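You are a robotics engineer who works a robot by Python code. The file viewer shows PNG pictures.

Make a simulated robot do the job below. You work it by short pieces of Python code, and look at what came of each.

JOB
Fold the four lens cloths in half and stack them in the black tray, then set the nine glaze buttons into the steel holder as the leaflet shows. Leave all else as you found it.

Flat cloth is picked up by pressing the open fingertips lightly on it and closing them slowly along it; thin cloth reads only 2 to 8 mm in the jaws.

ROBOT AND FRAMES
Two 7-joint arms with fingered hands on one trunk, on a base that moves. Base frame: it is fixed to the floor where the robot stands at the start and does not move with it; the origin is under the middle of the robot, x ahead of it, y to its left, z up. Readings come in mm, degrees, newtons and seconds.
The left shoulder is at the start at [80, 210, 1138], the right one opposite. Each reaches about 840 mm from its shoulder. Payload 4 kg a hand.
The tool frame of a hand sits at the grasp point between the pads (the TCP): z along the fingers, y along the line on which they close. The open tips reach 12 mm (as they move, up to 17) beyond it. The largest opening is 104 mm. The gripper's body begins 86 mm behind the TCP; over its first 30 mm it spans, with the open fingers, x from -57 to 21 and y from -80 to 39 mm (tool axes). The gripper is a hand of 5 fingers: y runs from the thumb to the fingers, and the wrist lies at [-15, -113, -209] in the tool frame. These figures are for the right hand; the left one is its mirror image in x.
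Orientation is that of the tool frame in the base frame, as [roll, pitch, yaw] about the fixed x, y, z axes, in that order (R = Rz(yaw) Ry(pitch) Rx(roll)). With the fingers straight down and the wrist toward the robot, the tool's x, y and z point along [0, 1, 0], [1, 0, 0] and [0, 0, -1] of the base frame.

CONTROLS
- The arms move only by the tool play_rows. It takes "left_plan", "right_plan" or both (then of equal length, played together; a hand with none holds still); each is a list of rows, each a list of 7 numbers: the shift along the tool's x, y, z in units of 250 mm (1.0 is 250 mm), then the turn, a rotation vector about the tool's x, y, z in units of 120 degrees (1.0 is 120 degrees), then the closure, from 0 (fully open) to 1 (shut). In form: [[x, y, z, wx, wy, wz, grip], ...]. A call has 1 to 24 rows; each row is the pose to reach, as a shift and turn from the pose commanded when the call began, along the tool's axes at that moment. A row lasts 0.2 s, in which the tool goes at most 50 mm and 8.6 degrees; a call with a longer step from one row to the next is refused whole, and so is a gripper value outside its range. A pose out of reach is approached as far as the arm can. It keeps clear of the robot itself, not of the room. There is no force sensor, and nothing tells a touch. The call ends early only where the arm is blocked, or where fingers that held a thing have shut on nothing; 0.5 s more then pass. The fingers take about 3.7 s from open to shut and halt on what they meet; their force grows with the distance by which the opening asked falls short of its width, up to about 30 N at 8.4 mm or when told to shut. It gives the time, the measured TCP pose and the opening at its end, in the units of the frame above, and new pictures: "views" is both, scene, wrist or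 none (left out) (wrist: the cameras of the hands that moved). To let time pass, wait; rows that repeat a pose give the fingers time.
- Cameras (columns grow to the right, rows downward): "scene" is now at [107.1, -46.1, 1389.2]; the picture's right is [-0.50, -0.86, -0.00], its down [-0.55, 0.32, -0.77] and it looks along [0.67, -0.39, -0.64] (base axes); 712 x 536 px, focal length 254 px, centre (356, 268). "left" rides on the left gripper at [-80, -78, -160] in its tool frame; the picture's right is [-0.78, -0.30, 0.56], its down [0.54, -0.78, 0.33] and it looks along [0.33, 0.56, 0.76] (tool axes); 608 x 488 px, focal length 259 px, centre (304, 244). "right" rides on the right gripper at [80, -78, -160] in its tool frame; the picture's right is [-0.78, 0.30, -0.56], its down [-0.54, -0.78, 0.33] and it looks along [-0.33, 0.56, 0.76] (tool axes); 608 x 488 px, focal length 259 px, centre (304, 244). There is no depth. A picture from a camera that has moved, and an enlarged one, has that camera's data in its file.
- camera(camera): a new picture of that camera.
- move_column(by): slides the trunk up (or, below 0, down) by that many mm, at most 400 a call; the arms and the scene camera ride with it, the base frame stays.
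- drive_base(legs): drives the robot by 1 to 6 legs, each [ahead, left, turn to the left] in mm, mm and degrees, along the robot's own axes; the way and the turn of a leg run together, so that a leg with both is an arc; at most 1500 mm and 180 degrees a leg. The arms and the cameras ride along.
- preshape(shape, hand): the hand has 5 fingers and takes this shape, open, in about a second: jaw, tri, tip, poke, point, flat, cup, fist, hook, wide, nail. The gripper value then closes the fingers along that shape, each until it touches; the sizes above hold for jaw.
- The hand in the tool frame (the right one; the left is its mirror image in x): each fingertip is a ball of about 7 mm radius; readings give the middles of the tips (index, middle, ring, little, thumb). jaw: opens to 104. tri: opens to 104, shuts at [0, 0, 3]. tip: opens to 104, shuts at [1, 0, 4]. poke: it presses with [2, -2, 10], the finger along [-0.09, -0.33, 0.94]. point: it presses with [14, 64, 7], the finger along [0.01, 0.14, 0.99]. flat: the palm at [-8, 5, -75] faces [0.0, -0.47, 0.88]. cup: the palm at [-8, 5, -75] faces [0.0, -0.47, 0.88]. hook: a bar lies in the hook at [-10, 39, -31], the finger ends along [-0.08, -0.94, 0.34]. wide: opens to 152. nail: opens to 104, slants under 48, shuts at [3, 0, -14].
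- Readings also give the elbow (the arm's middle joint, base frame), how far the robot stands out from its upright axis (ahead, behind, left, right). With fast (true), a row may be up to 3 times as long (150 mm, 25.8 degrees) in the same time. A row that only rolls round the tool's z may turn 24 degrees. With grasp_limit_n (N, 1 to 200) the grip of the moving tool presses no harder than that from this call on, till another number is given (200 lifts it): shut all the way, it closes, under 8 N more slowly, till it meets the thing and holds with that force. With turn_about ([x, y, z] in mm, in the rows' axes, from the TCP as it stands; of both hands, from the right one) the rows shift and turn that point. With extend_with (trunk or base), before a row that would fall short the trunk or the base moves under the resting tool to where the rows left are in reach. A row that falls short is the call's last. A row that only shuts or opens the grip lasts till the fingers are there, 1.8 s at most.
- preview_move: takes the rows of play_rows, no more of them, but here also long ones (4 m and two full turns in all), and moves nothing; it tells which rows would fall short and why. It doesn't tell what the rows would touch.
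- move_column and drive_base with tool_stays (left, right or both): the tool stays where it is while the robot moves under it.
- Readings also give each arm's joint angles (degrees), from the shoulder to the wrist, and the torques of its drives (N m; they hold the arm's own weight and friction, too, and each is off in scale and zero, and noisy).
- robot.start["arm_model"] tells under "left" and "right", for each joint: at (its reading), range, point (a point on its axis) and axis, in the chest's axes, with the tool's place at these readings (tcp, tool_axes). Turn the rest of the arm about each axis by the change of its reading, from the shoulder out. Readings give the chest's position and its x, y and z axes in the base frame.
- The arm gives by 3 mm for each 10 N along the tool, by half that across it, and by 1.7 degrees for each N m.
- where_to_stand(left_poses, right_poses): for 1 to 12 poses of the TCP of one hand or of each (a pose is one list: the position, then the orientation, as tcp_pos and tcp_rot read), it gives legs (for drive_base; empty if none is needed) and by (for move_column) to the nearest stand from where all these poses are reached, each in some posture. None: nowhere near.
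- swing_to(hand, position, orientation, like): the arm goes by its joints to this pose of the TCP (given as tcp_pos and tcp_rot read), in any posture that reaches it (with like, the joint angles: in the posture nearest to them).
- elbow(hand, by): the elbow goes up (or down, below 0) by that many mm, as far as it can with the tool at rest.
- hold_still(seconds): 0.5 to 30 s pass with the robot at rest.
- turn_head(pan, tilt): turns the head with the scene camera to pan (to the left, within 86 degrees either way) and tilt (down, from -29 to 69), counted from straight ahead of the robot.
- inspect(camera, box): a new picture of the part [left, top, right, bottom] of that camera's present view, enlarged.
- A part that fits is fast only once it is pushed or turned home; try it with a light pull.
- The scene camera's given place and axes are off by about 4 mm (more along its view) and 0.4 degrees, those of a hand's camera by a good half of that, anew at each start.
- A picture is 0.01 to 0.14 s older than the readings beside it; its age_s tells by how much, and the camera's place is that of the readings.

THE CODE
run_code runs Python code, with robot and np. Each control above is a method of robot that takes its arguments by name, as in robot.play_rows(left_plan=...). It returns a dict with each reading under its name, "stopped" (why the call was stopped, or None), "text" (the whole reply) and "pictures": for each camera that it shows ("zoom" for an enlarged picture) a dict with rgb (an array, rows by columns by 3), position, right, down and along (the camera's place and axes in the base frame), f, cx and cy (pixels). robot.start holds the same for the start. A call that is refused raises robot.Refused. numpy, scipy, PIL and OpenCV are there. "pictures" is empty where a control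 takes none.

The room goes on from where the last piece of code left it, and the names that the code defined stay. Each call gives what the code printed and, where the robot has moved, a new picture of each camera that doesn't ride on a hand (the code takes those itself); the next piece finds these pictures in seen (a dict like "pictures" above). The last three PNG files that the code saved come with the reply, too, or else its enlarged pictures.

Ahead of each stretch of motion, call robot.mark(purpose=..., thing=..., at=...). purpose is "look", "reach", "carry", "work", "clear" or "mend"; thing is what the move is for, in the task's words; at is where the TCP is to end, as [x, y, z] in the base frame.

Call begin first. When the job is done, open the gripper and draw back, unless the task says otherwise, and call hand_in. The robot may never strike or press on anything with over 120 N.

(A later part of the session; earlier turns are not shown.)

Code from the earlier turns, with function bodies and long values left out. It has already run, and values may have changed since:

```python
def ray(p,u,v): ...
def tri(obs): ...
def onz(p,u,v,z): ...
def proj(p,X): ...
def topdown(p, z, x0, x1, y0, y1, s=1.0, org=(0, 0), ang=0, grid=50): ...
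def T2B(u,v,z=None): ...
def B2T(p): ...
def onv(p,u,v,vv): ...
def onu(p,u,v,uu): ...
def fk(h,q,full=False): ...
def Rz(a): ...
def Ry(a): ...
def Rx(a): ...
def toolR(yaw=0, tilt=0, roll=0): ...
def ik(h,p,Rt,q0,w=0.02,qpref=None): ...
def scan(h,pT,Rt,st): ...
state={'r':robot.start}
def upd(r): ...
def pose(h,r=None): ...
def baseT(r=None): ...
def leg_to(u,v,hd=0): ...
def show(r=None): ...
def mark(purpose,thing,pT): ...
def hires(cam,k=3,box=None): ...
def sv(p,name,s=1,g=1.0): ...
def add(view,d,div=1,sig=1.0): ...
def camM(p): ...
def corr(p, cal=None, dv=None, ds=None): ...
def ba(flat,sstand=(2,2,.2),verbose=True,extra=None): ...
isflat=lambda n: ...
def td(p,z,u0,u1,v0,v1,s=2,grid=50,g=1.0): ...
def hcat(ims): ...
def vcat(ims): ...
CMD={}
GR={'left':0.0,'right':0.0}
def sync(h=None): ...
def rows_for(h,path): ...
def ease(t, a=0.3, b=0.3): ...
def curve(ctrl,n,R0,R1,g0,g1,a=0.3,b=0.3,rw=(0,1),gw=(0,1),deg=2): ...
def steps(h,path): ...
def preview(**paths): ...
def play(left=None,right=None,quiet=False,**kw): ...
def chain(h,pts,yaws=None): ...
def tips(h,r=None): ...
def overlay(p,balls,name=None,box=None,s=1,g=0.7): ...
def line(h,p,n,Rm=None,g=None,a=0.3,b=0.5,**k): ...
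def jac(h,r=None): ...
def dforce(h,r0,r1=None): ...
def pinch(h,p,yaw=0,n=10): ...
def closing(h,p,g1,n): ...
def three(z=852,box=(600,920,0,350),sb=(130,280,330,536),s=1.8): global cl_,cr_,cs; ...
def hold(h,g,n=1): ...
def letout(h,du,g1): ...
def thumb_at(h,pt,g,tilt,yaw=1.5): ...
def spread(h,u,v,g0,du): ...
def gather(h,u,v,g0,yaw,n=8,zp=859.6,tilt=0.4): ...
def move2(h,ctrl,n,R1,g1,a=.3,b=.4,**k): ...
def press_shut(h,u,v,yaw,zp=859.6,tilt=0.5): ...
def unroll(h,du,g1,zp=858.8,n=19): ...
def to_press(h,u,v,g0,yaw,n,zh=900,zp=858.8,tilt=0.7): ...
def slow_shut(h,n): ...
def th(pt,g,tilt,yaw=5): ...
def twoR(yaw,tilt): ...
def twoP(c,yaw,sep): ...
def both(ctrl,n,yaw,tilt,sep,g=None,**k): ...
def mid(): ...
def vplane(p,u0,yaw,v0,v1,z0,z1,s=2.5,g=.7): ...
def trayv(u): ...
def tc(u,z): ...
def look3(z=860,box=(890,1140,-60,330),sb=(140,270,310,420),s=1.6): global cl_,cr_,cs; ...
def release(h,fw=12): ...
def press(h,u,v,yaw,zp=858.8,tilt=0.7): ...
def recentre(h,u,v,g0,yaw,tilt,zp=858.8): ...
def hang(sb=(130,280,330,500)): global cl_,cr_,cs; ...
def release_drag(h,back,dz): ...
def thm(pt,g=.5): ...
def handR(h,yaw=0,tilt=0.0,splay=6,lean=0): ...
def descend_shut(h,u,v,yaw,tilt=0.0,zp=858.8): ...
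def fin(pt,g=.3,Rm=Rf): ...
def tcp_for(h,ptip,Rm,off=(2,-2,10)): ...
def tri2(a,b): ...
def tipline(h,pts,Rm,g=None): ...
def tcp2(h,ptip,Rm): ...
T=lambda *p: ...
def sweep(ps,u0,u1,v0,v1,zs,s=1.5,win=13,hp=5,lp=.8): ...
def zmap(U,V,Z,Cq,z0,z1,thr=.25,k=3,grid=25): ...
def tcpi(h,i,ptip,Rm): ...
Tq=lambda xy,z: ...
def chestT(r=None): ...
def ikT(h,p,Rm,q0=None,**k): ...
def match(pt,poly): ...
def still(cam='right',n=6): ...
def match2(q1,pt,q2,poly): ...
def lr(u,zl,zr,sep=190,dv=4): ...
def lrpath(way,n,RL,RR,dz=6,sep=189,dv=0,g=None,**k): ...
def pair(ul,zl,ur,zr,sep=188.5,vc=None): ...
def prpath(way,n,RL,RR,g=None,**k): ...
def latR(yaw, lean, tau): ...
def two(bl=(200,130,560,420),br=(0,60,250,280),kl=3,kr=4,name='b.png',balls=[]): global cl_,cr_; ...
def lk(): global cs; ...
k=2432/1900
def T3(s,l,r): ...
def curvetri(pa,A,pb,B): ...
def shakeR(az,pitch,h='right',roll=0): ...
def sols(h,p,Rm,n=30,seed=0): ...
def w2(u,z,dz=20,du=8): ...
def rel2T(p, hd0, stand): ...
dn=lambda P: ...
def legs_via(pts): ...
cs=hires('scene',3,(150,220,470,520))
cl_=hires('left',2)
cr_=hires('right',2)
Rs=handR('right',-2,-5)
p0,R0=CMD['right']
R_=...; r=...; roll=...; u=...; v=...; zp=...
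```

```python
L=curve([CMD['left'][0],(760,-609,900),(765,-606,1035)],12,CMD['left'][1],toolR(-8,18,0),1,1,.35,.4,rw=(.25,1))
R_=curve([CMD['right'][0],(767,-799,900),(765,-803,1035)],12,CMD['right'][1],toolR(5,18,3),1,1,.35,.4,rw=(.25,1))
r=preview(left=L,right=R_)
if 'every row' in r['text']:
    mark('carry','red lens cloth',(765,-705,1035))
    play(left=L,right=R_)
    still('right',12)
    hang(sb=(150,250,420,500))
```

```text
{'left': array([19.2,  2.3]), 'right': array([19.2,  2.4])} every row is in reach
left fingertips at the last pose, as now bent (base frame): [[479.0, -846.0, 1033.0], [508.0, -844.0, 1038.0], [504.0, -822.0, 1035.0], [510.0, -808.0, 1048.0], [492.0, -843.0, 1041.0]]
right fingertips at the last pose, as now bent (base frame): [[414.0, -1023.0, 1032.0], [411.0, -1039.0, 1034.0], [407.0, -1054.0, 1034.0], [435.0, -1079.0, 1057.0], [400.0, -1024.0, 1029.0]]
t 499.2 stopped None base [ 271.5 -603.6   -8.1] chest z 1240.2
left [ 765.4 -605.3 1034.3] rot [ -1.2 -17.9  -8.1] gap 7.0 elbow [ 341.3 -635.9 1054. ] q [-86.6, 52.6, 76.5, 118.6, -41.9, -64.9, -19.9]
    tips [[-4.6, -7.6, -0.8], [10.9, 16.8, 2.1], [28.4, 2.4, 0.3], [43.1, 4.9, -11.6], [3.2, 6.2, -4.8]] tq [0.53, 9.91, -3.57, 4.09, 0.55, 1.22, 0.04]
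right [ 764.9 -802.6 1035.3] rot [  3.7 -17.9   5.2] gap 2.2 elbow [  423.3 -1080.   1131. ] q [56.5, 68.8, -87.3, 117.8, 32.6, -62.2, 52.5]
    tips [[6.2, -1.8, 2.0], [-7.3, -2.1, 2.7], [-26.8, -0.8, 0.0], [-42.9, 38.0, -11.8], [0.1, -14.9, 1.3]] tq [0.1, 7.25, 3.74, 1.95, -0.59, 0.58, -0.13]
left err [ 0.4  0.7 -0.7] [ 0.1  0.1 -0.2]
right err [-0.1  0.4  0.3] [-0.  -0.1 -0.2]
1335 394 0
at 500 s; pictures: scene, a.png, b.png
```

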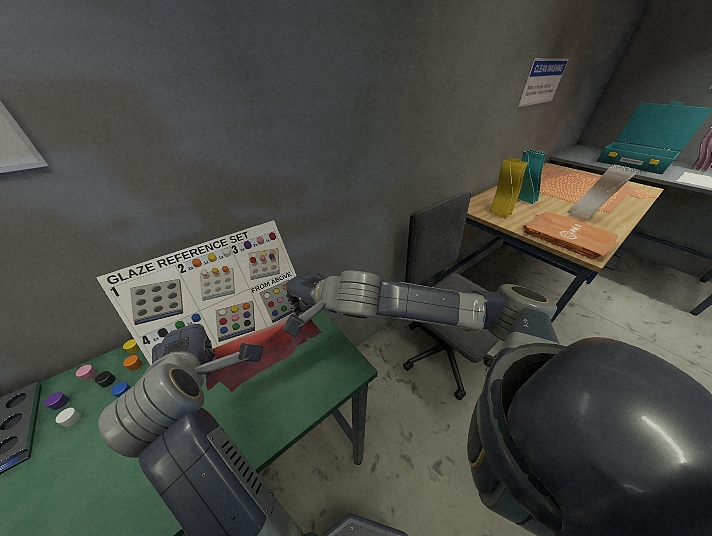

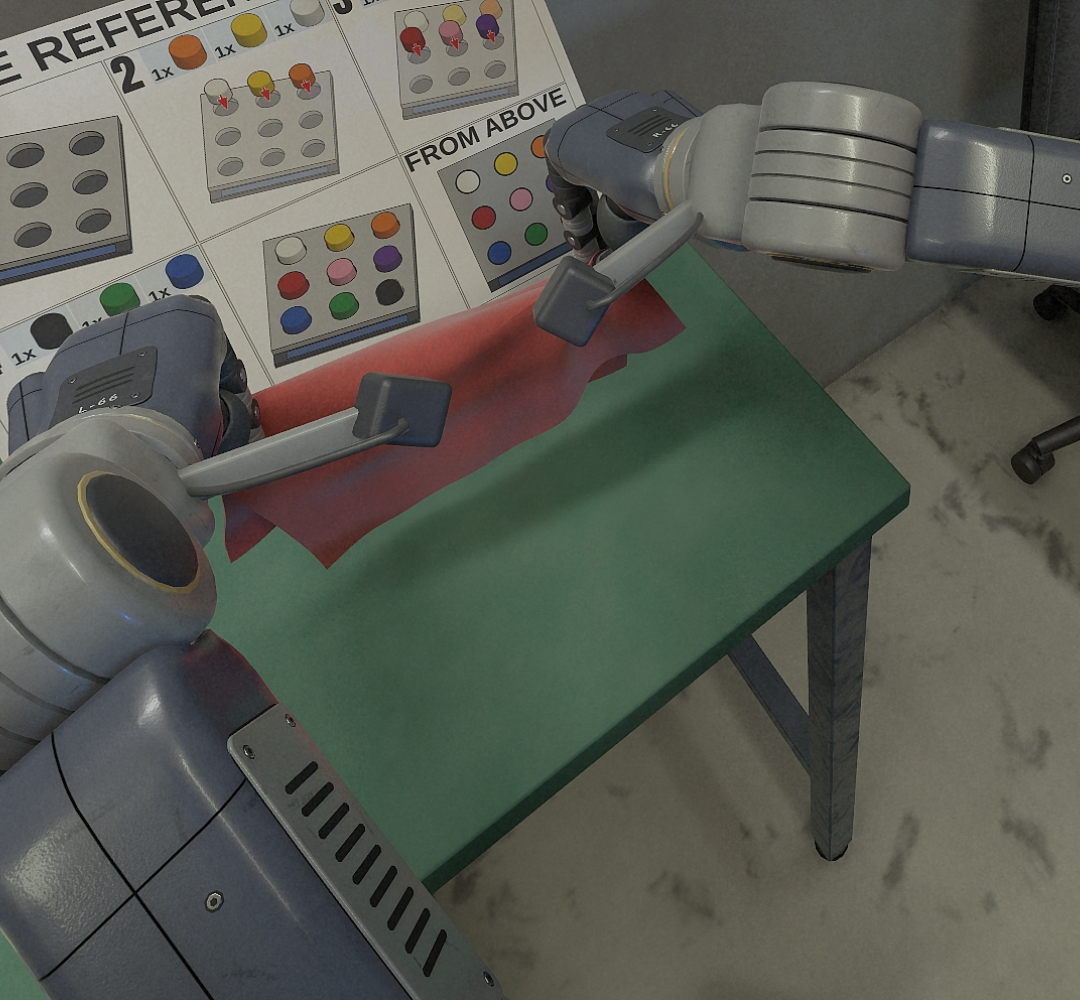

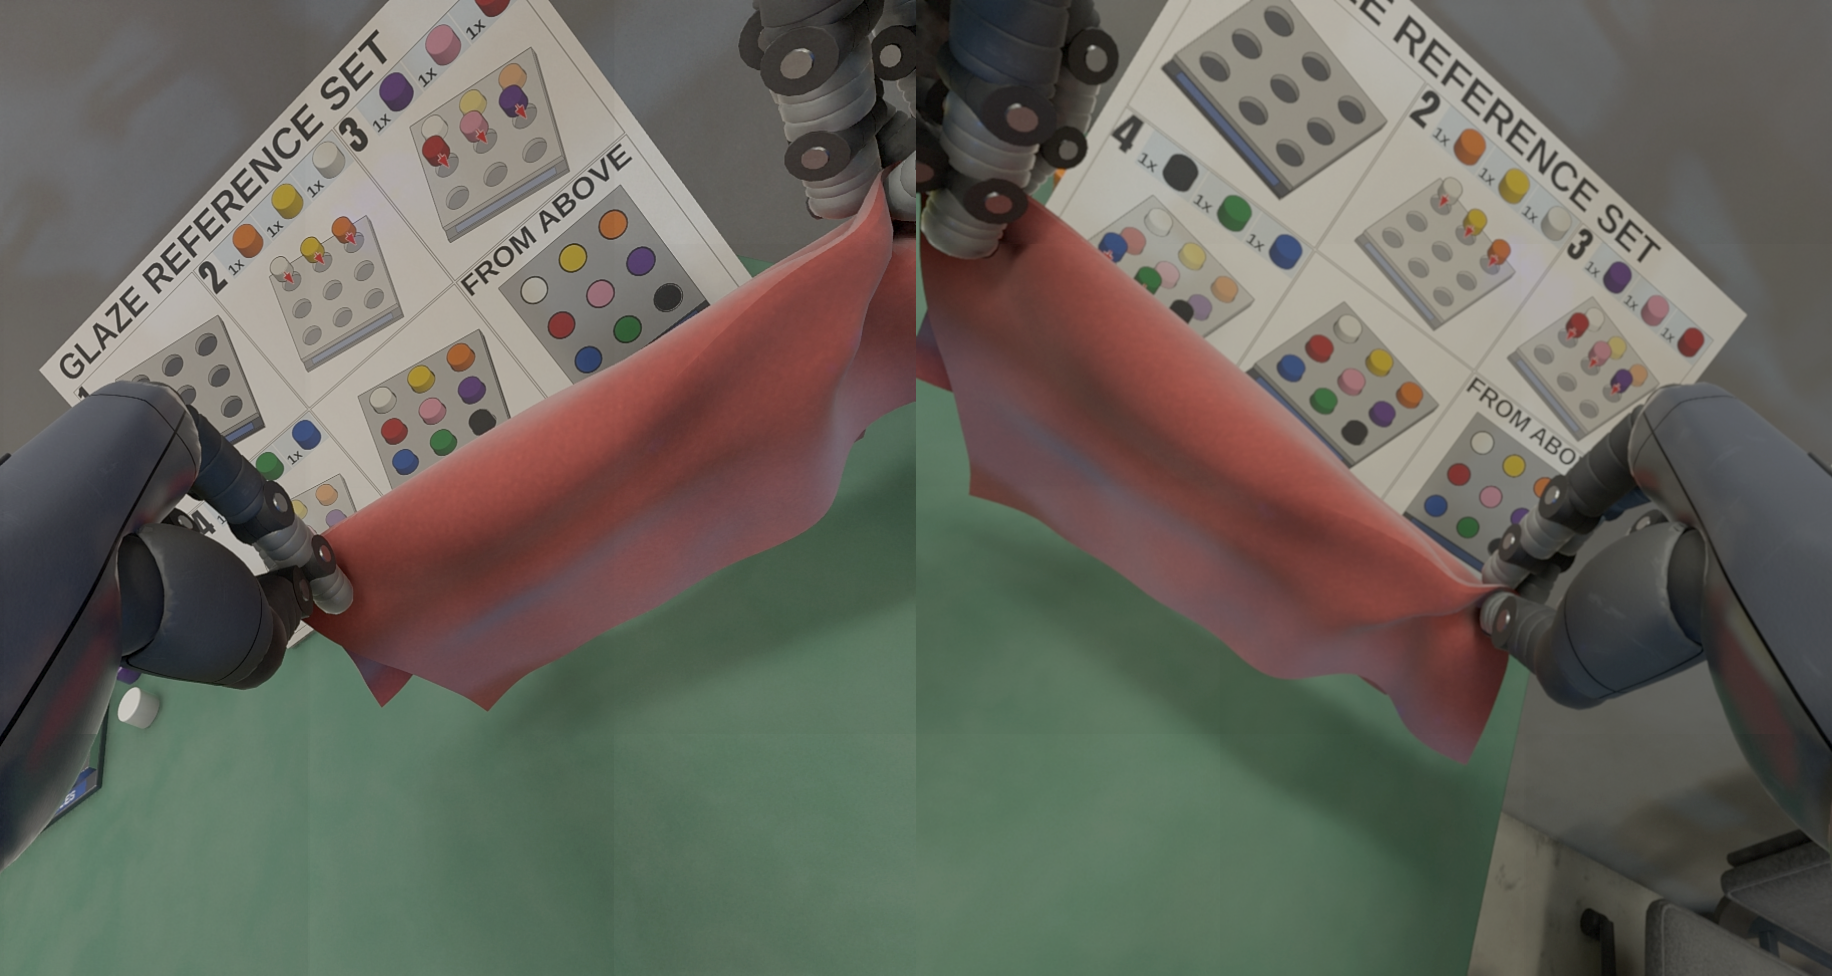

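```python
S,Lc,Rc=corr(cs),corr(cl_),corr(cr_)
print('NL',tri([(S,328,569),(Lc,488+300,711),(Rc,970-916,494)]))
print('FL',tri([(S,231,562),(Lc,381+300,708)]))
print('NR',tri([(S,686,328),(Rc,1467-916,764)]))
print('FR?',tri([(S,627,365),(Rc,1387-916,695)]),tri([(S,627,365),(Lc,862+300,437)]))
z1=hires('scene',6,(290,300,345,355));z2=hires('left',6,(540,180,608,250));z3=hires('right',6,(190,300,310,400))
hcat([overlay(z1,[],s=2),overlay(z2,[]),overlay(z3,[])]).save('c.png')
```

```text
NL (array([ 760. , -606.5,  901.3]), [0.2, 0.9, 0.6])
FL (array([ 765.8, -571.7,  946.2]), [0.7, 0.7])
NR (array([ 727.7, -834.9,  970. ]), [0.5, 0.5])
FR? (array([ 773.1, -810.3,  901.5]), [0.6, 0.6]) (array([ 772.8, -809.6,  901.1]), [0.4, 0.4])
at 500 s; pictures: c.png
```

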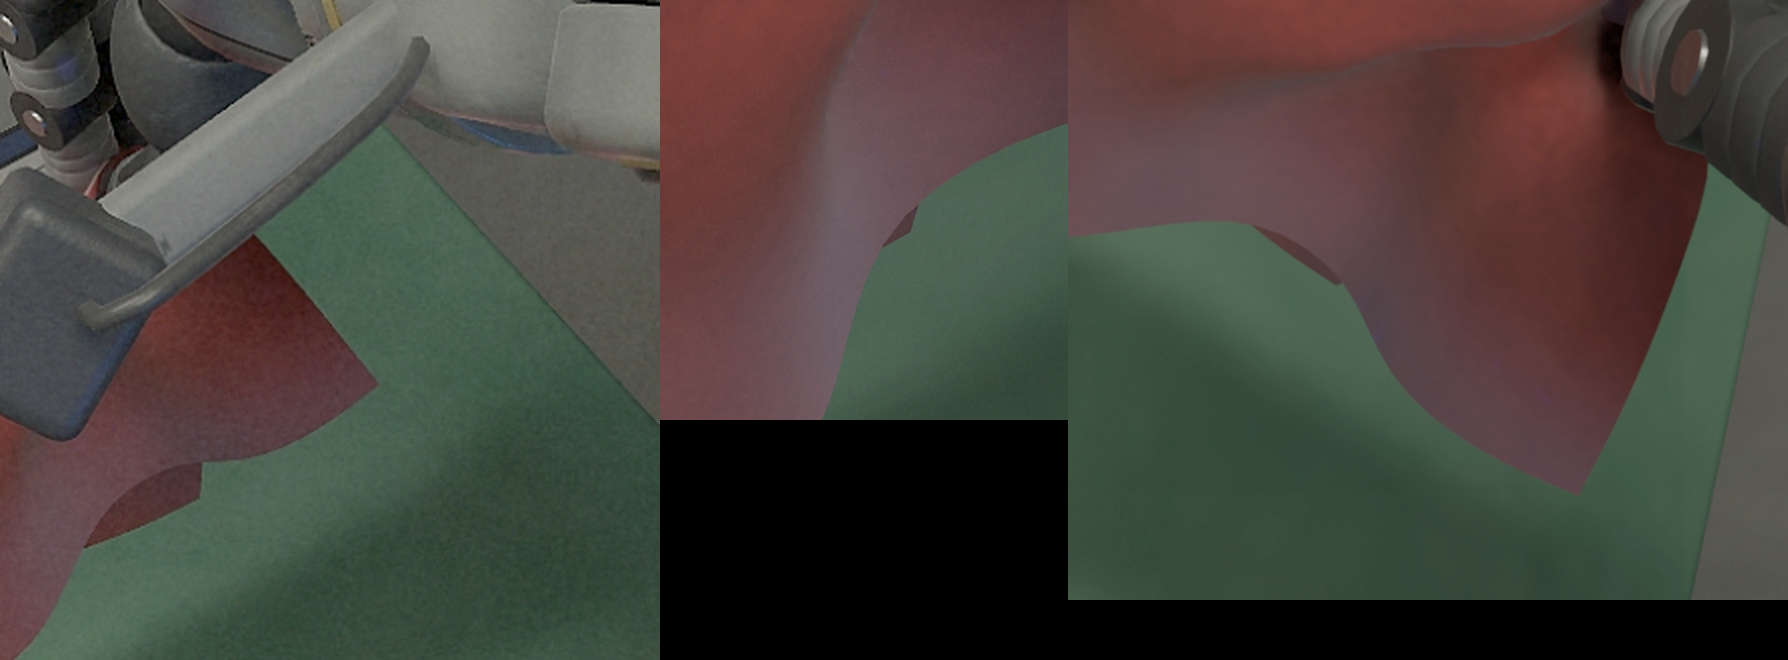

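```python
def rel(x,y,z):
    b=baseT();return Rz(b[2])@np.array([x,y,0.])+[b[0],b[1],z]
hd=baseT()[2]
RLn=Rz(hd)@toolR(-27,38,-10);RRn=Rz(hd)@toolR(42,42,15)
L=curve([CMD['left'][0],(775,-612,1130),rel(535,40,1212)],20,CMD['left'][1],RLn,1,1,.2,.4)
ra=curve([CMD['right'][0],(772,-785,1075),(778,-775,1100)],8,CMD['right'][1],toolR(14,24,5),1,1,.35,.2)
ra=[(p,Rm,g) for (p,Rm,_),g in zip(ra,[1,1,1,1,1,.92,.85,.78])]
rb=curve([ra[-1][0],(778,-800,1108),(760,-850,1075),rel(510,-175,1020)],12,ra[-1][1],RRn,.78,.6,.15,.4,gw=(0,.4))
R_=ra+rb
r=preview(left=L,right=R_);print([round(np.linalg.norm(x[0]-y[0])) for x,y in zip(L,R_)]);print([round(x[0][2]) for x in L])
```

```text
{'left': array([11.5,  2.3]), 'right': array([13.5,  3.2])} every row is in reach
left fingertips at the last pose, as now bent (base frame): [[506.0, -889.0, 1208.0], [531.0, -899.0, 1219.0], [539.0, -881.0, 1208.0], [551.0, -868.0, 1218.0], [518.0, -890.0, 1218.0]]
right fingertips at the last pose, as now bent (base frame): [[383.0, -1060.0, 1019.0], [388.0, -1073.0, 1016.0], [396.0, -1090.0, 1015.0], [422.0, -1103.0, 1046.0], [375.0, -1068.0, 1009.0]]
[195, 191, 186, 181, 175, 170, 164, 161, 166, 178, 192, 206, 220, 234, 247, 259, 270, 280, 286, 289]
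[1039, 1046, 1055, 1066, 1078, 1089, 1100, 1111, 1122, 1133, 1144, 1155, 1166, 1176, 1186, 1194, 1201, 1206, 1210, 1212]
at 500 s; pictures: scene
```

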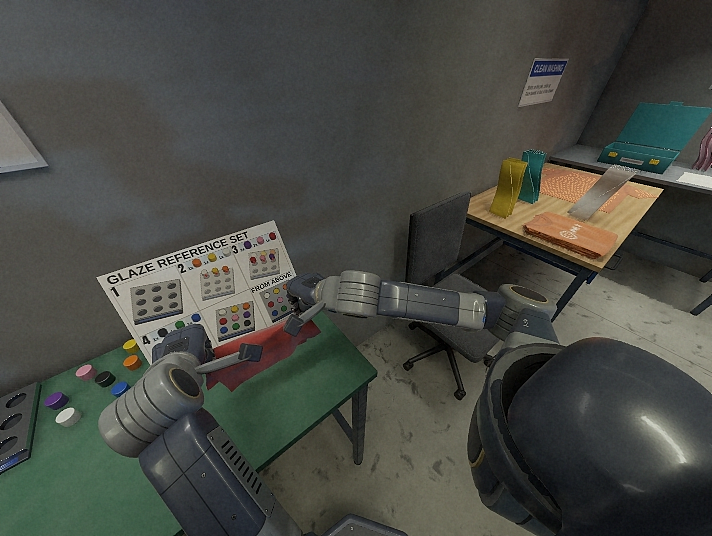

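```python
mark('mend','red lens cloth',L[-1][0])
play(left=L,right=R_,quiet=True)
show()
if not state['r']['stopped']:
    mark('carry','red lens cloth',(865,103,1212))
    lg=legs_via([(305,-60,2.1),(331,44,2.1)])
    r=upd(robot.drive_base(legs=lg));sync();show()
    still('right',16)
    cs=hires('scene',4,(100,220,340,460));sv(cs,'a.png',g=.8)
    two(bl=None,br=None,kl=2,kr=2)
```

```text
t 504.4 stopped None base [ 271.5 -603.6   -8.1] chest z 1239.5
left [ 807.6 -638.1 1211.5] rot [-20.9 -33.9 -36.9] gap 7.0 elbow [ 489.2 -669.6 1153. ] q [-56.1, 74.8, 63.8, 113.9, -8.9, -95.6, -52.7]
    tips [[-4.6, -7.6, -0.8], [10.9, 16.8, 2.1], [28.4, 2.4, 0.3], [43.1, 4.9, -11.6], [3.2, 6.2, -4.8]] tq [0.15, 14.29, -3.58, 1.59, 1.5, 0.83, 0.08]
right [ 752.2 -848.4 1020.2] rot [ 26.4 -36.6  37.4] gap 40.5 elbow [  312.7 -1040.1  1037. ] q [79.1, 47.9, -82.2, 93.5, 117.3, -48.7, -58.7]
    tips [[5.5, 28.4, 3.9], [-11.0, 27.5, 3.7], [-26.8, 28.0, 0.1], [-43.2, 29.0, -12.3], [0.2, -27.4, 3.1]] tq [-0.24, 6.95, 3.13, 4.94, 0.93, 0.46, -0.09]
t 509.0 stopped None base [324.4  50.2   2.3] chest z 1239.5
left [ 862.9  107.  1211.1] rot [-17.6 -35.3 -27. ] gap 7.0 elbow [ 553.8   20.2 1152. ] q [-56.2, 74.8, 63.8, 114.0, -8.9, -95.5, -52.6]
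    tips [[-4.6, -7.6, -0.8], [10.9, 16.8, 2.1], [28.4, 2.4, 0.3], [43.1, 4.9, -11.6], [3.2, 6.2, -4.8]] tq [0.05, 13.69, -3.86, 1.8, 1.34, 0.78, 0.13]
right [ 845.7 -109.6 1019.6] rot [ 29.9 -34.4  47.4] gap 40.6 elbow [ 447.8 -376.1 1037. ] q [79.1, 47.9, -82.1, 93.4, 117.4, -49.0, -59.0]
    tips [[5.5, 28.4, 3.9], [-11.0, 27.5, 3.7], [-26.8, 28.0, 0.1], [-43.2, 29.0, -12.3], [0.2, -27.4, 3.1]] tq [0.38, 6.35, 3.23, 4.63, 1.02, 0.32, -0.14]
29362 21949 34991 3760 8118 8974 7843 3907 1615 102 6877 91 20152 196 0
at 516 s; pictures: scene, a.png, b.png
```

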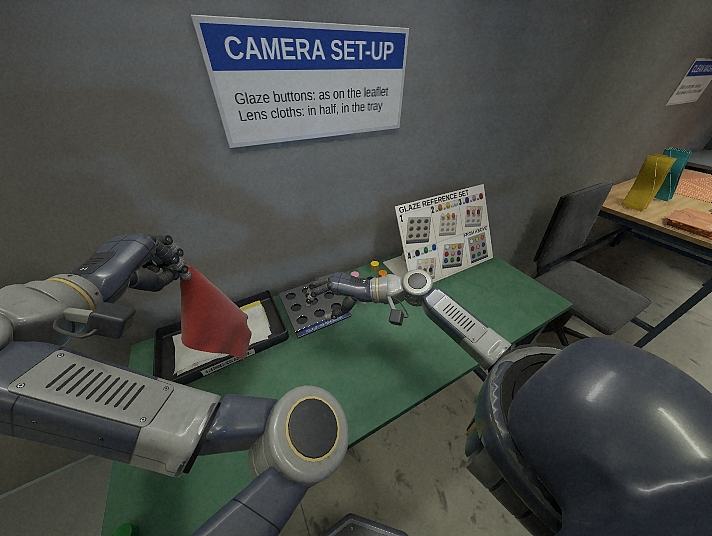

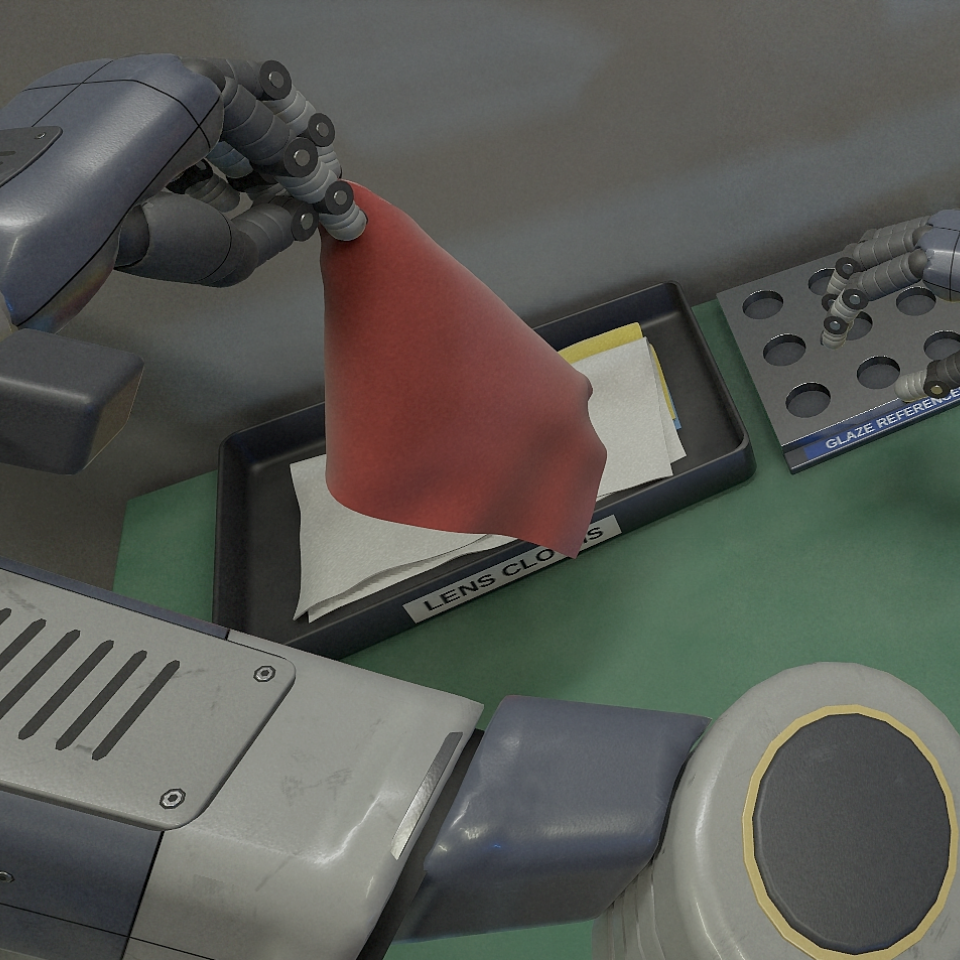

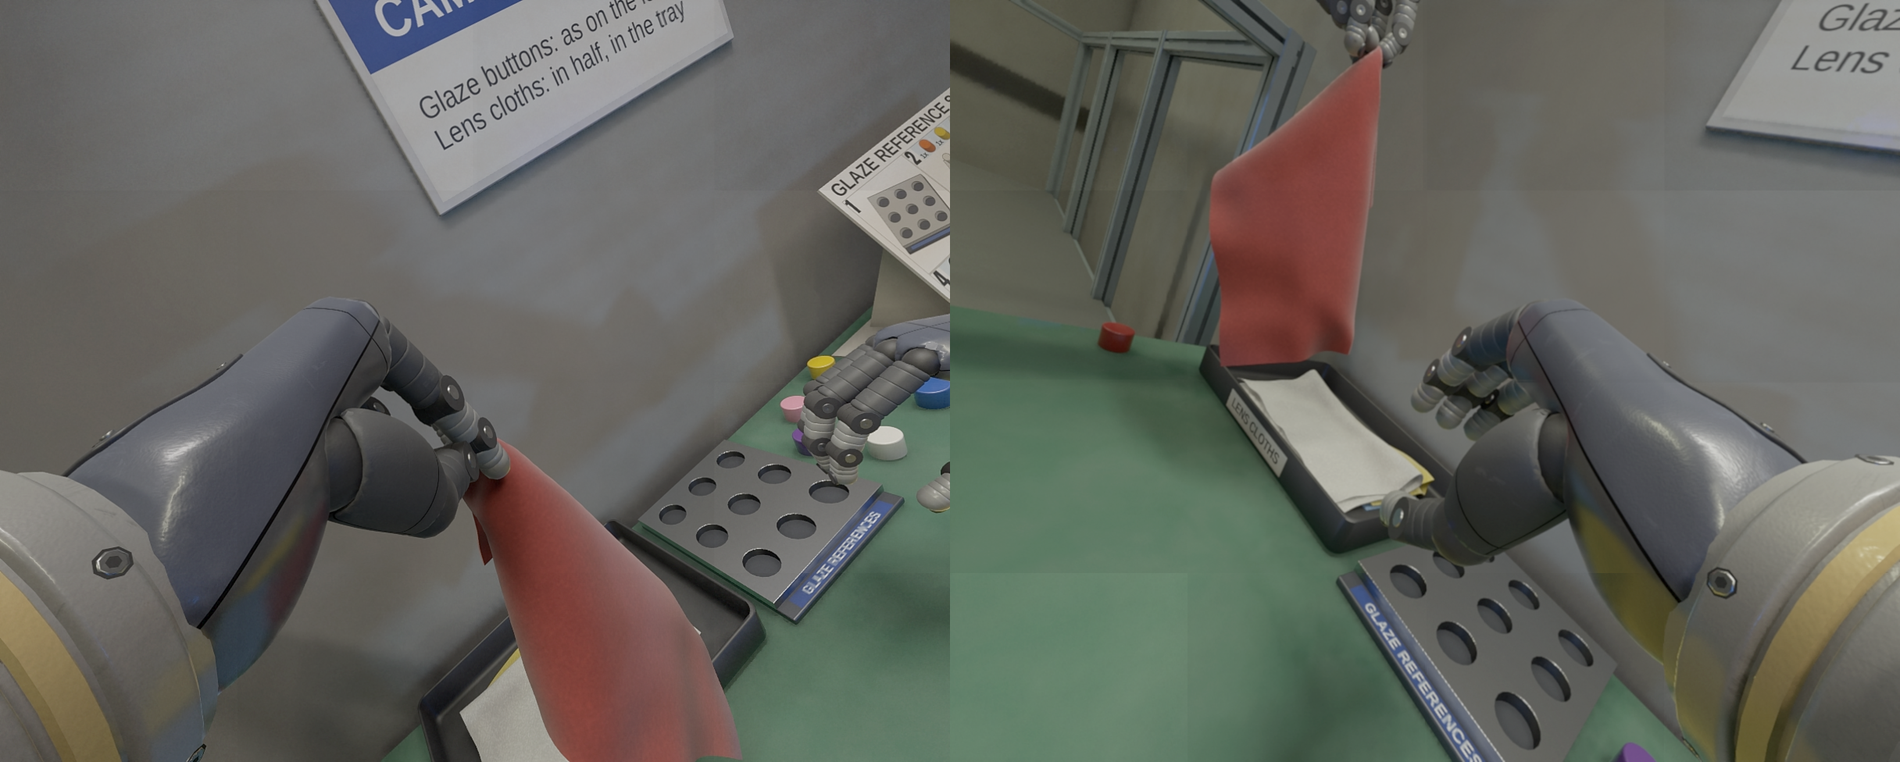

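```python
print(T3((575,558),None,(1221,366)))
E1s=[(555,551),(530,540),(500,534),(440,531),(380,519)]
E1r=np.array([(1221,366),(1219,335),(1219,300),(1218,270),(1210,235),(1212,180)],float)-[950,0]
for t in curvetri(corr(cs),E1s,corr(cr_),E1r*k): print('edge1',t)
E2s=[(583,535),(593,510),(600,480),(606,455)]
E2r=np.array([(1221,366),(1260,365),(1300,362),(1315,352),(1335,353),(1350,351)],float)-[950,0]
for t in curvetri(corr(cs),E2s,corr(cr_),E2r*k): print('edge2',t)
z2=hires('right',6,(150,160,280,250));z3=hires('scene',6,(200,310,265,370))
hcat([overlay(z2,[]),overlay(z3,[],s=2)]).save('c.png')
```

```text
(array([837.6,  83.8, 961.4]), [0.2, 0.2])
edge1 (array([831. ,  89.7, 983.1]), [0.0, 0.0])
edge1 (array([ 825.7,   96.6, 1006.7]), [0.1, 0.1])
edge1 (array([ 823.1,  106.6, 1023.7]), [0.1, 0.1])
edge1 (array([ 814. ,  125.6, 1053.7]), [0.1, 0.1])
edge1 (array([ 813.4,  143.1, 1077.3]), [0.0, 0.0])
edge2 (array([846.6,  76.4, 967.2]), [0.2, 0.2])
edge2 (array([855.3,  67.6, 973.9]), [0.0, 0.0])
edge2 (array([868.1,  59.3, 981.8]), [0.2, 0.2])
edge2 (array([878.4,  52.3, 988.6]), [0.0, 0.0])
at 516 s; pictures: c.png
```

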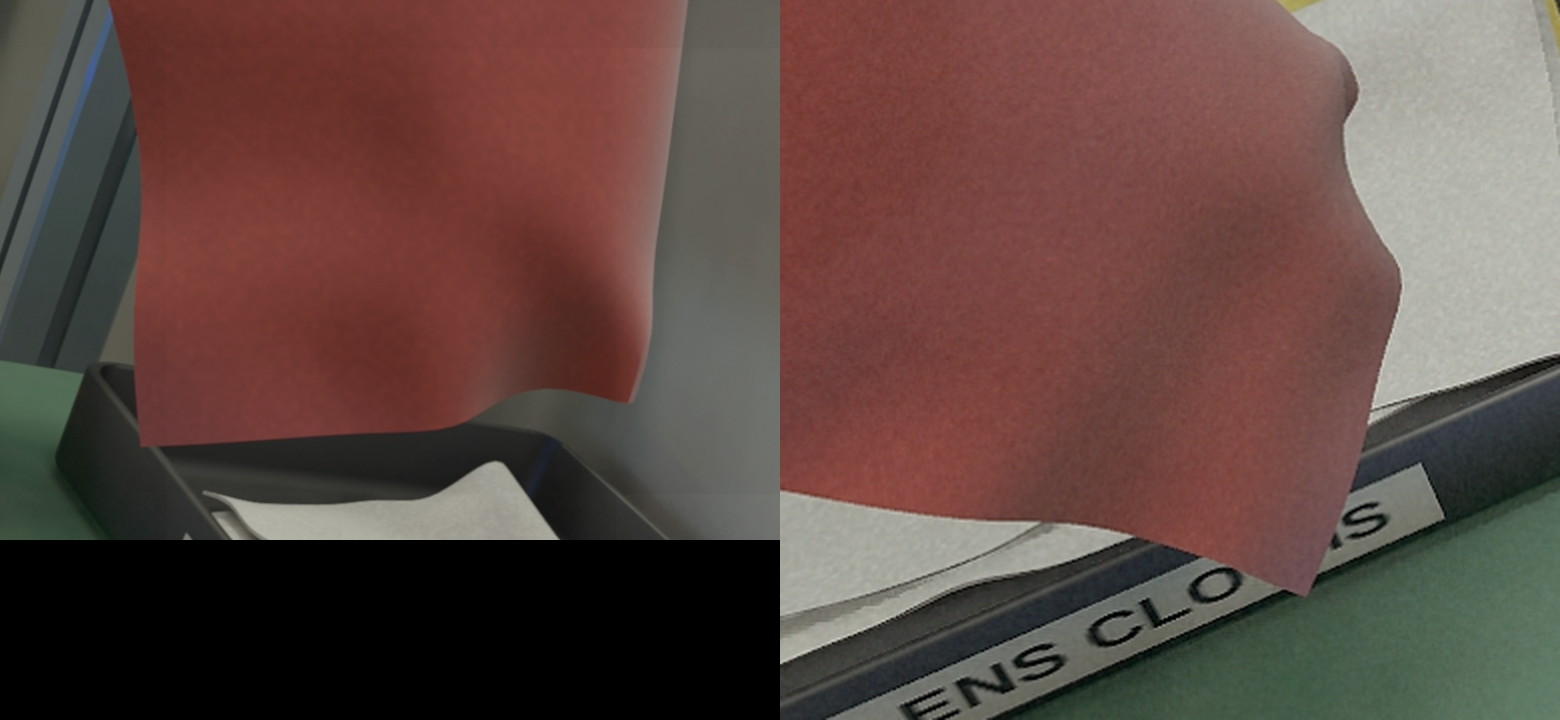

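```python
C0=np.array([837.6,83.8,961.4]);e1=np.array([-.25,.27,.93]);e2=np.array([.69,-.58,.45])
pL0,RL0=CMD['left']
for ang,pL1 in [(72,(872,75,1228)),(65,(872,75,1228)),(72,(885,95,1235)),(60,(880,60,1235))]:
    pL1=np.array(pL1,float);dR=Rz(ang);RL1=dR@RL0
    pc=pL1+dR@(C0+15*(e1+e2)-pL0);Rg=shakeR(-42+ang+4,-5);pg=pc-3*Rg[:,2];pre=pg-75*Rg[:,2]
    L=curve([pL0,pL1],20,RL0,RL1,1,1,.35,.45)
    R_=curve([CMD['right'][0],(815,-60,1010),pre],20,CMD['right'][1],Rg,GR['right'],.68,.4,.35)
    r=preview(left=L+[L[-1]]*2,right=R_+[((pre+pg)/2,Rg,.7),(pg,Rg,.7)]);print(ang,pc,pre)
    if 'every row' in r['text']: break
```

```text
{'left': array([2.5, 4.3]), 'right': array([37.5,  6. ])} right hand would fall short: row 11, 12, 13, 14, 15, 16, 17, 18, 19, 20, 21, 22 (row 11: joint 1, 5 at its end (1 is at the shoulder); short by 10.0 mm and 7.0 degrees; another posture of the arm reaches the last pose; with extend_with the robot looks for a place from which the rows are in reach)
left fingertips at the last pose, as now bent (base frame): [[834.0, -259.0, 1225.0], [847.0, -235.0, 1236.0], [830.0, -225.0, 1225.0], [819.0, -211.0, 1235.0], [837.0, -247.0, 1235.0]]
right fingertips at the last pose, as now bent (base frame): [[854.0, -311.0, 1005.0], [855.0, -311.0, 988.0], [853.0, -311.0, 972.0], [843.0, -315.0, 955.0], [842.0, -256.0, 999.0]]
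72 [892.7  48.6 999. ] [828.3   5.2 992.2]
{'left': array([2.5, 3.9]), 'right': array([37.5,  6.2])} right hand would fall short: row 10, 11, 12, 13, 14, 15, 16, 17, 18, 19, 20, 21, 22 (row 10: joint 1, 5 at its end (1 is at the shoulder); short by 9.0 mm and 6.0 degrees; another posture of the arm reaches the last pose; with extend_with the robot looks for a place from which the rows are in reach)
left fingertips at the last pose, as now bent (base frame): [[833.0, -258.0, 1225.0], [849.0, -237.0, 1236.0], [834.0, -224.0, 1225.0], [824.0, -209.0, 1235.0], [837.0, -247.0, 1235.0]]
right fingertips at the last pose, as now bent (base frame): [[847.0, -312.0, 1005.0], [848.0, -312.0, 988.0], [846.0, -313.0, 972.0], [835.0, -316.0, 955.0], [841.0, -257.0, 999.0]]
65 [889.4  46.3 999. ] [820.1  11.  992.2]
{'left': array([2.3, 4.3]), 'right': array([37.5,  6. ])} right hand would fall short: row 11, 12, 13, 14, 15, 16, 17, 18, 19, 20, 21, 22 (row 11: joint 1, 5 at its end (1 is at the shoulder); short by 9.0 mm and 6.0 degrees; another posture of the arm reaches the last pose; with extend_with the robot looks for a place from which the rows are in reach)
left fingertips at the last pose, as now bent (base frame): [[854.0, -245.0, 1232.0], [867.0, -222.0, 1243.0], [850.0, -211.0, 1232.0], [839.0, -197.0, 1242.0], [856.0, -233.0, 1242.0]]
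right fingertips at the last pose, as now bent (base frame): [[874.0, -297.0, 1012.0], [875.0, -297.0, 995.0], [872.0, -297.0, 979.0], [863.0, -302.0, 962.0], [861.0, -242.0, 1006.0]]
72 [ 905.7   68.6 1006. ] [841.3  25.2 999.2]
{'left': array([3.7, 3.6]), 'right': array([37.5,  6.4])} right hand would fall short: row 9, 10, 11, 12, 13, 14, 15, 16, 17, 18, 19, 20, 21, 22 (row 9: joint 1, 5 at its end (1 is at the shoulder); short by 3.0 mm and 4.0 degrees; another posture of the arm reaches the last pose; with extend_with the robot looks for a place from which the rows are in reach)
left fingertips at the last pose, as now bent (base frame): [[835.0, -275.0, 1232.0], [852.0, -255.0, 1243.0], [838.0, -241.0, 1232.0], [830.0, -225.0, 1242.0], [839.0, -263.0, 1242.0]]
right fingertips at the last pose, as now bent (base frame): [[843.0, -330.0, 1012.0], [845.0, -330.0, 995.0], [842.0, -330.0, 979.0], [832.0, -332.0, 962.0], [843.0, -274.0, 1006.0]]
60 [ 894.8   29.9 1006. ] [822.8   0.8 999.2]
at 516 s; pictures: scene
```

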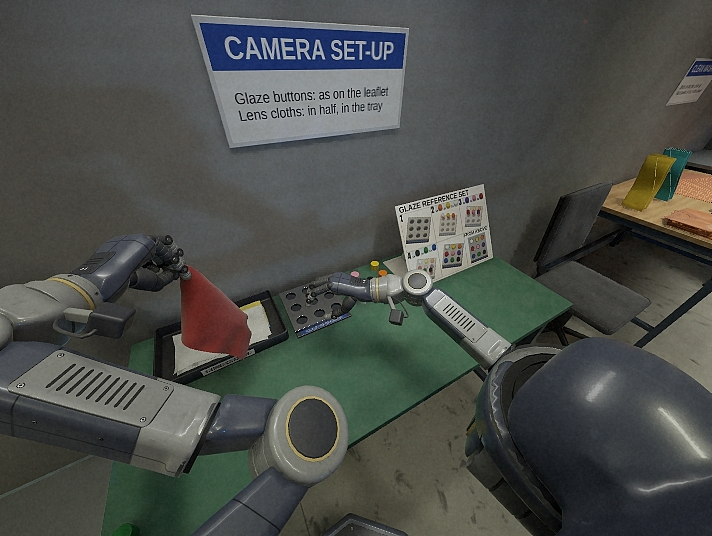

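```python
def tryit(ang,pL1,daz,pitch,via,rw=(0,1),verbose=False):
    global L,R_,pc,Rg,pg,pre,RL1
    pL1=np.array(pL1,float);dR=Rz(ang);RL1=dR@RL0
    pc=pL1+dR@(C0+15*(e1+e2)-pL0);Rg=shakeR(-42+ang+daz,pitch);pg=pc-3*Rg[:,2];pre=pg-70*Rg[:,2]
    L=curve([pL0,pL1],20,RL0,RL1,1,1,.35,.45)
    R_=curve([CMD['right'][0]]+via+[pre],20,CMD['right'][1],Rg,GR['right'],.68,.3,.35,rw=rw)
    r=robot.preview_move(left_plan=rows_for('left',L+[L[-1]]*2),right_plan=rows_for('right',R_+[((pre+pg)/2,Rg,.7),(pg,Rg,.7)]))
    print(ang,pL1,daz,pitch,via,rw,'->',r['text'].split('\n')[0][:150]);return 'every row' in r['text']
for args in [(90,(880,90,1228),8,0,[]),(100,(880,90,1228),8,0,[]),(90,(900,60,1235),8,5,[]),(80,(900,60,1235),8,5,[(870,-40,1000)],(0.3,1)),(80,(900,90,1235),8,8,[(870,20,1000)],(0.4,1)),(110,(890,90,1235),8,5,[])]:
    tryit(*args)
for s in sols('right',np.array([890,55,1000.]),shakeR(50,0),n=25)[:10]: print(s[0],s[1],round(s[2]))
```

```text
90 [ 880.   90. 1228.] 8 0 [] (0, 1) -> every row is in reach
100 [ 880.   90. 1228.] 8 0 [] (0, 1) -> every row is in reach
90 [ 900.   60. 1235.] 8 5 [] (0, 1) -> every row is in reach
80 [ 900.   60. 1235.] 8 5 [(870, -40, 1000)] (0.3, 1) -> every row is in reach
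80 [ 900.   90. 1235.] 8 8 [(870, 20, 1000)] (0.4, 1) -> every row is in reach
110 [ 890.   90. 1235.] 8 5 [] (0, 1) -> every row is in reach
[ 19.2   0.9 -43.8  94.3 109.6  14.8 -19.6] [ 403.8 -167.3  939.4] 53
[  1.7   0.7 -26.1  94.3 109.7  14.5 -20. ] [ 403.1 -165.8  939.3] 53
[-17.    0.6  -7.1  94.3 109.8  14.3 -20.3] [ 402.6 -164.7  939.3] 53
[-24.6   0.6   0.5  94.3 109.8  14.2 -20.4] [ 402.4 -164.3  939.3] 53
[-37.5   0.6  13.6  94.3 109.9  14.1 -20.6] [ 402.  -163.6  939.3] 53
[  52.6   25.6 -100.6   94.3  114.2   38.2    1.1] [ 487.1 -271.6  970.5] 46
[ 75.1 -14.4 -85.8  94.3   1.9  -3.2  73.7] [375.7 -90.1 949.4] 32
[ 75.2 -14.9 -85.5  94.3   9.9  -3.3  65.3] [375.2 -87.6 950. ] 32
[ 75.8 -16.8 -84.3  94.3  36.   -4.1  37.3] [373.1 -77.5 952.9] 31
[-80.3  61.9 122.9  94.4  61.  -47.8 -36.7] [ 435.8  112.8 1107.9] 24
at 516 s; pictures: scene
```

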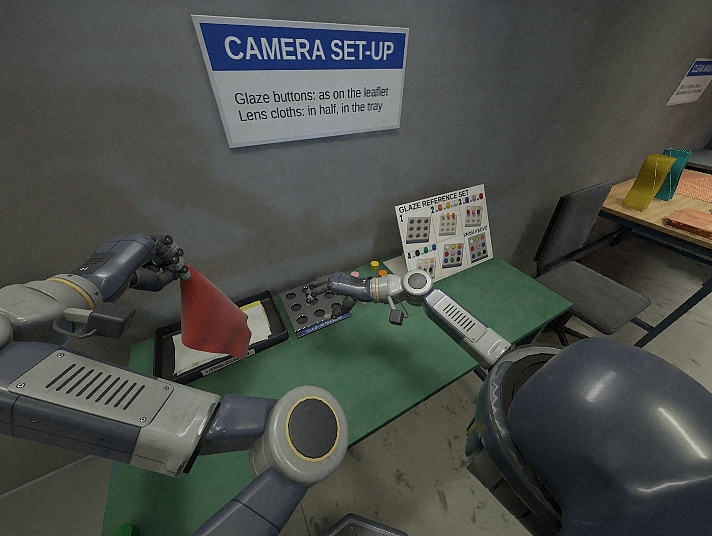

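```python
if tryit(90,(872,90,1228),8,-2,[]):
    mark('reach','red lens cloth',pre)
    play(left=L,right=R_)
    still('right',16)
    cs=hires('scene',4,(100,220,340,460));overlay(cs,[(pc,3)],g=.8).save('a.png')
    two(bl=None,br=None,kl=2,kr=2,balls=[(pc,3)])
```

```text
90 [ 872.   90. 1228.] 8 -2 [] (0, 1) -> right hand would fall short: row 18, 19, 20, 21 (row 18: joint 1, 5 at its end (1 is at the shoulder); short by 6.0 mm and 4.0 degrees; another postur
at 516 s; pictures: scene
```

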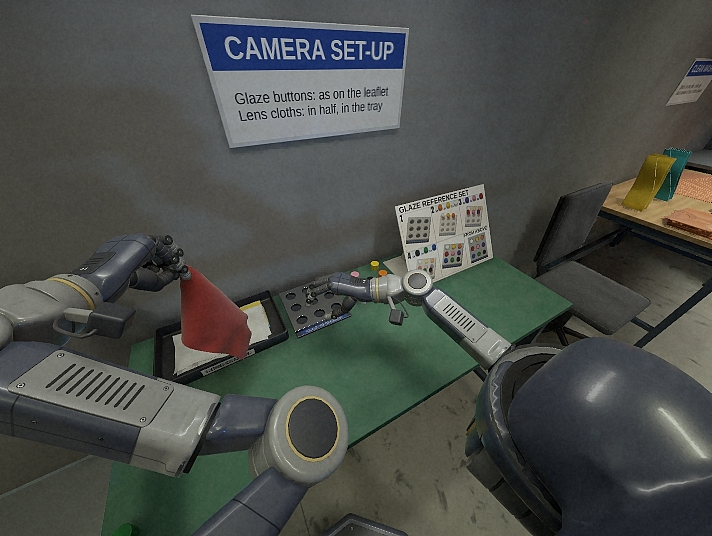

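```python
if tryit(100,(882,90,1228),8,1,[]):
    mark('reach','red lens cloth',pre)
    play(left=L,right=R_)
    still('right',16)
    cs=hires('scene',4,(100,220,340,460));overlay(cs,[(pc,3)],g=.8).save('a.png')
    two(bl=None,br=None,kl=2,kr=2,balls=[(pc,3)])
```

```text
100 [ 882.   90. 1228.] 8 1 [] (0, 1) -> every row is in reach
t 520.6 stopped None base [324.3  50.    2.3] chest z 1240.4
left [ 880.9   90.6 1228.4] rot [ 16.8 -38.3  68.8] gap 7.0 elbow [ 532.4    0.9 1174. ] q [-62.7, 80.1, 41.6, 49.0, -125.5, -99.4, 73.2]
    tips [[-4.6, -7.6, -0.8], [10.9, 16.8, 2.1], [28.4, 2.4, 0.3], [43.1, 4.9, -11.6], [3.2, 6.2, -4.8]] tq [0.0, 20.03, -3.17, 4.4, -1.25, 0.74, 0.07]
right [ 882.9   10.3 1000.6] rot [ 87.6 -18.7 -19. ] gap 33.4 elbow [ 438.1 -294.9  974. ] q [75.1, 26.6, -102.3, 95.7, 126.7, 1.9, -11.5]
    tips [[6.1, 23.0, 3.4], [-11.3, 23.3, 3.8], [-27.0, 25.1, -0.6], [-43.2, 26.5, -12.8], [0.5, -23.8, 2.7]] tq [-0.51, 2.67, 1.58, 6.25, 0.04, -0.23, -0.15]
left err [-1.1  0.6  0.4] [ 0.2  0.  -0.1]
right err [-0.1  0.5  0.3] [-0.  -0.  -0.1]
995 188 0
at 521 s; pictures: scene, a.png, b.png
```

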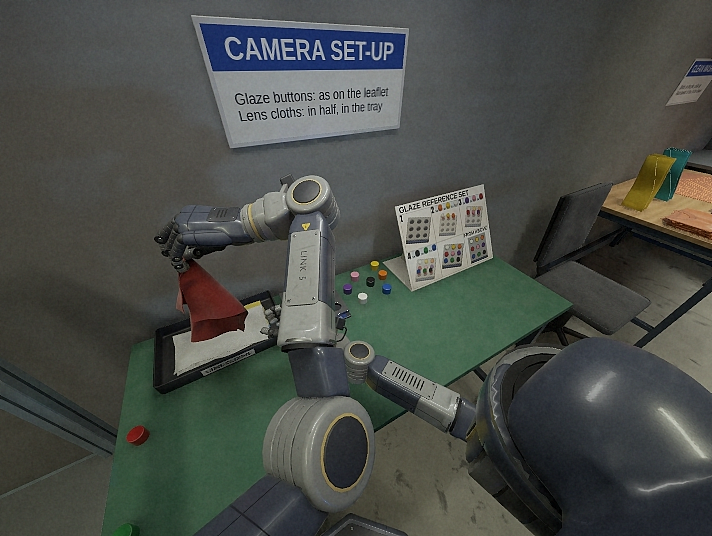

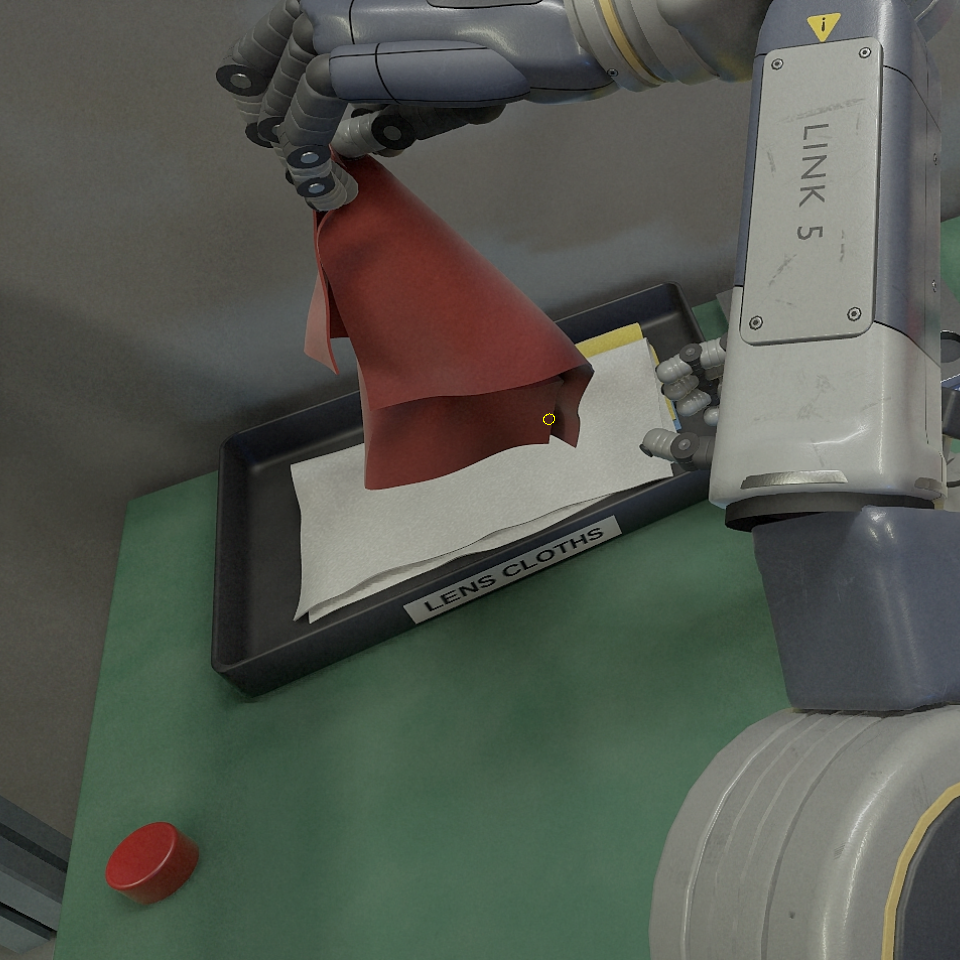

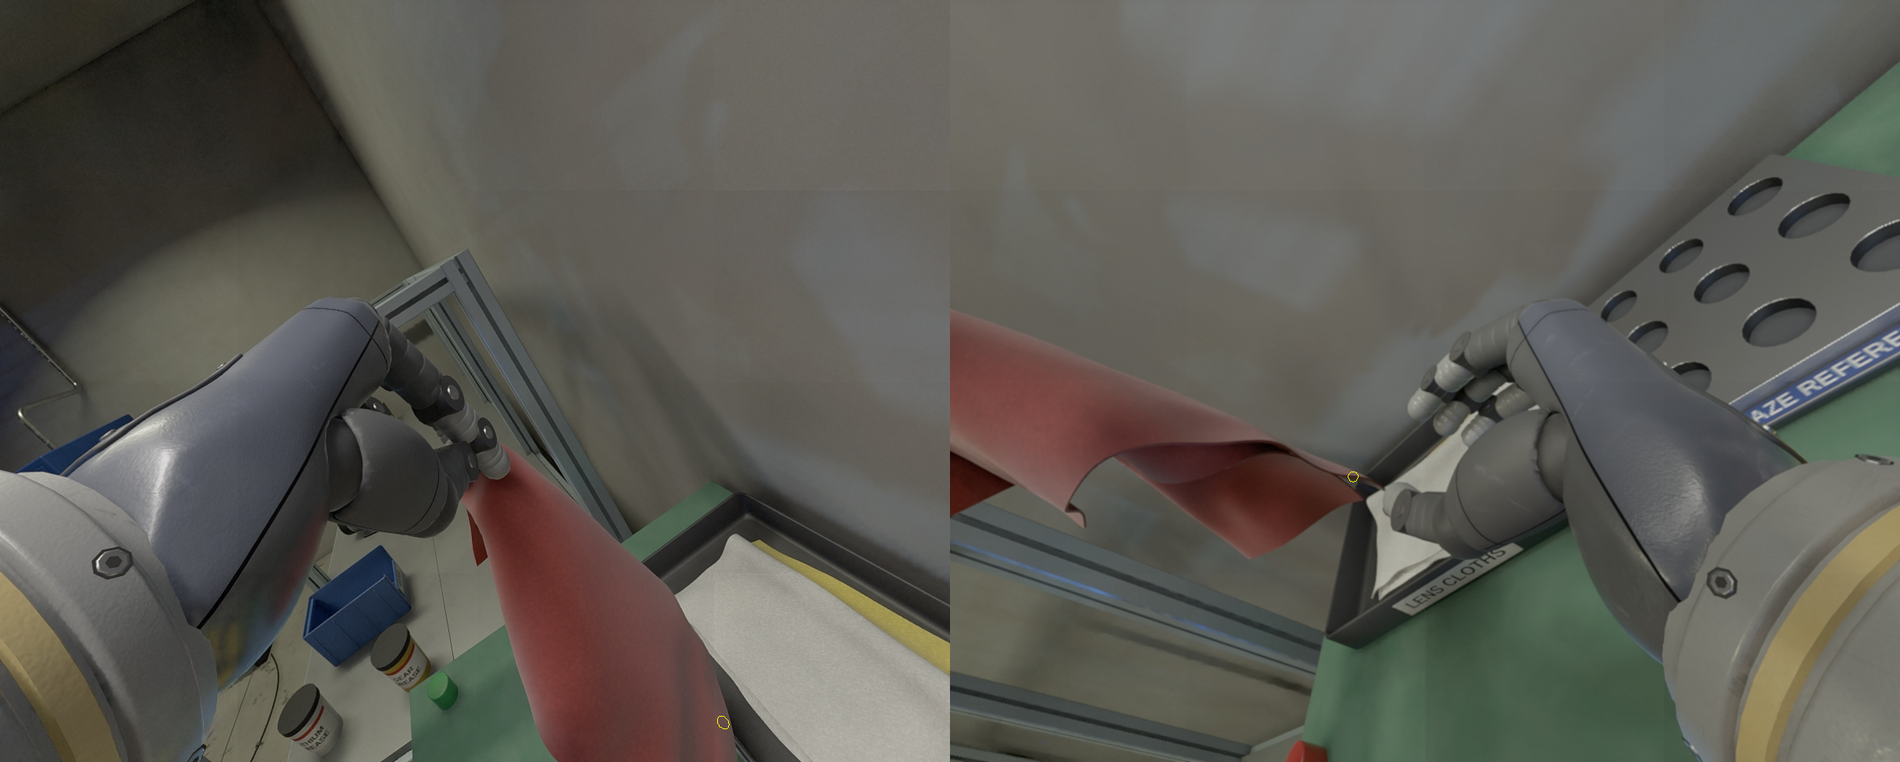

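```python
z1=hires('scene',6,(205,295,260,350));z2=hires('right',6,(180,260,310,370));z3=hires('left',6,(420,390,520,488))
I=hcat([overlay(z1,[(pc,2)],s=2,g=.6),overlay(z2,[(pc,2)],g=.6),overlay(z3,[(pc,2)],s=.75,g=.6)]);print(I.size);I.save('c.png')
```

```text
(1890, 660)
at 521 s; pictures: c.png
```

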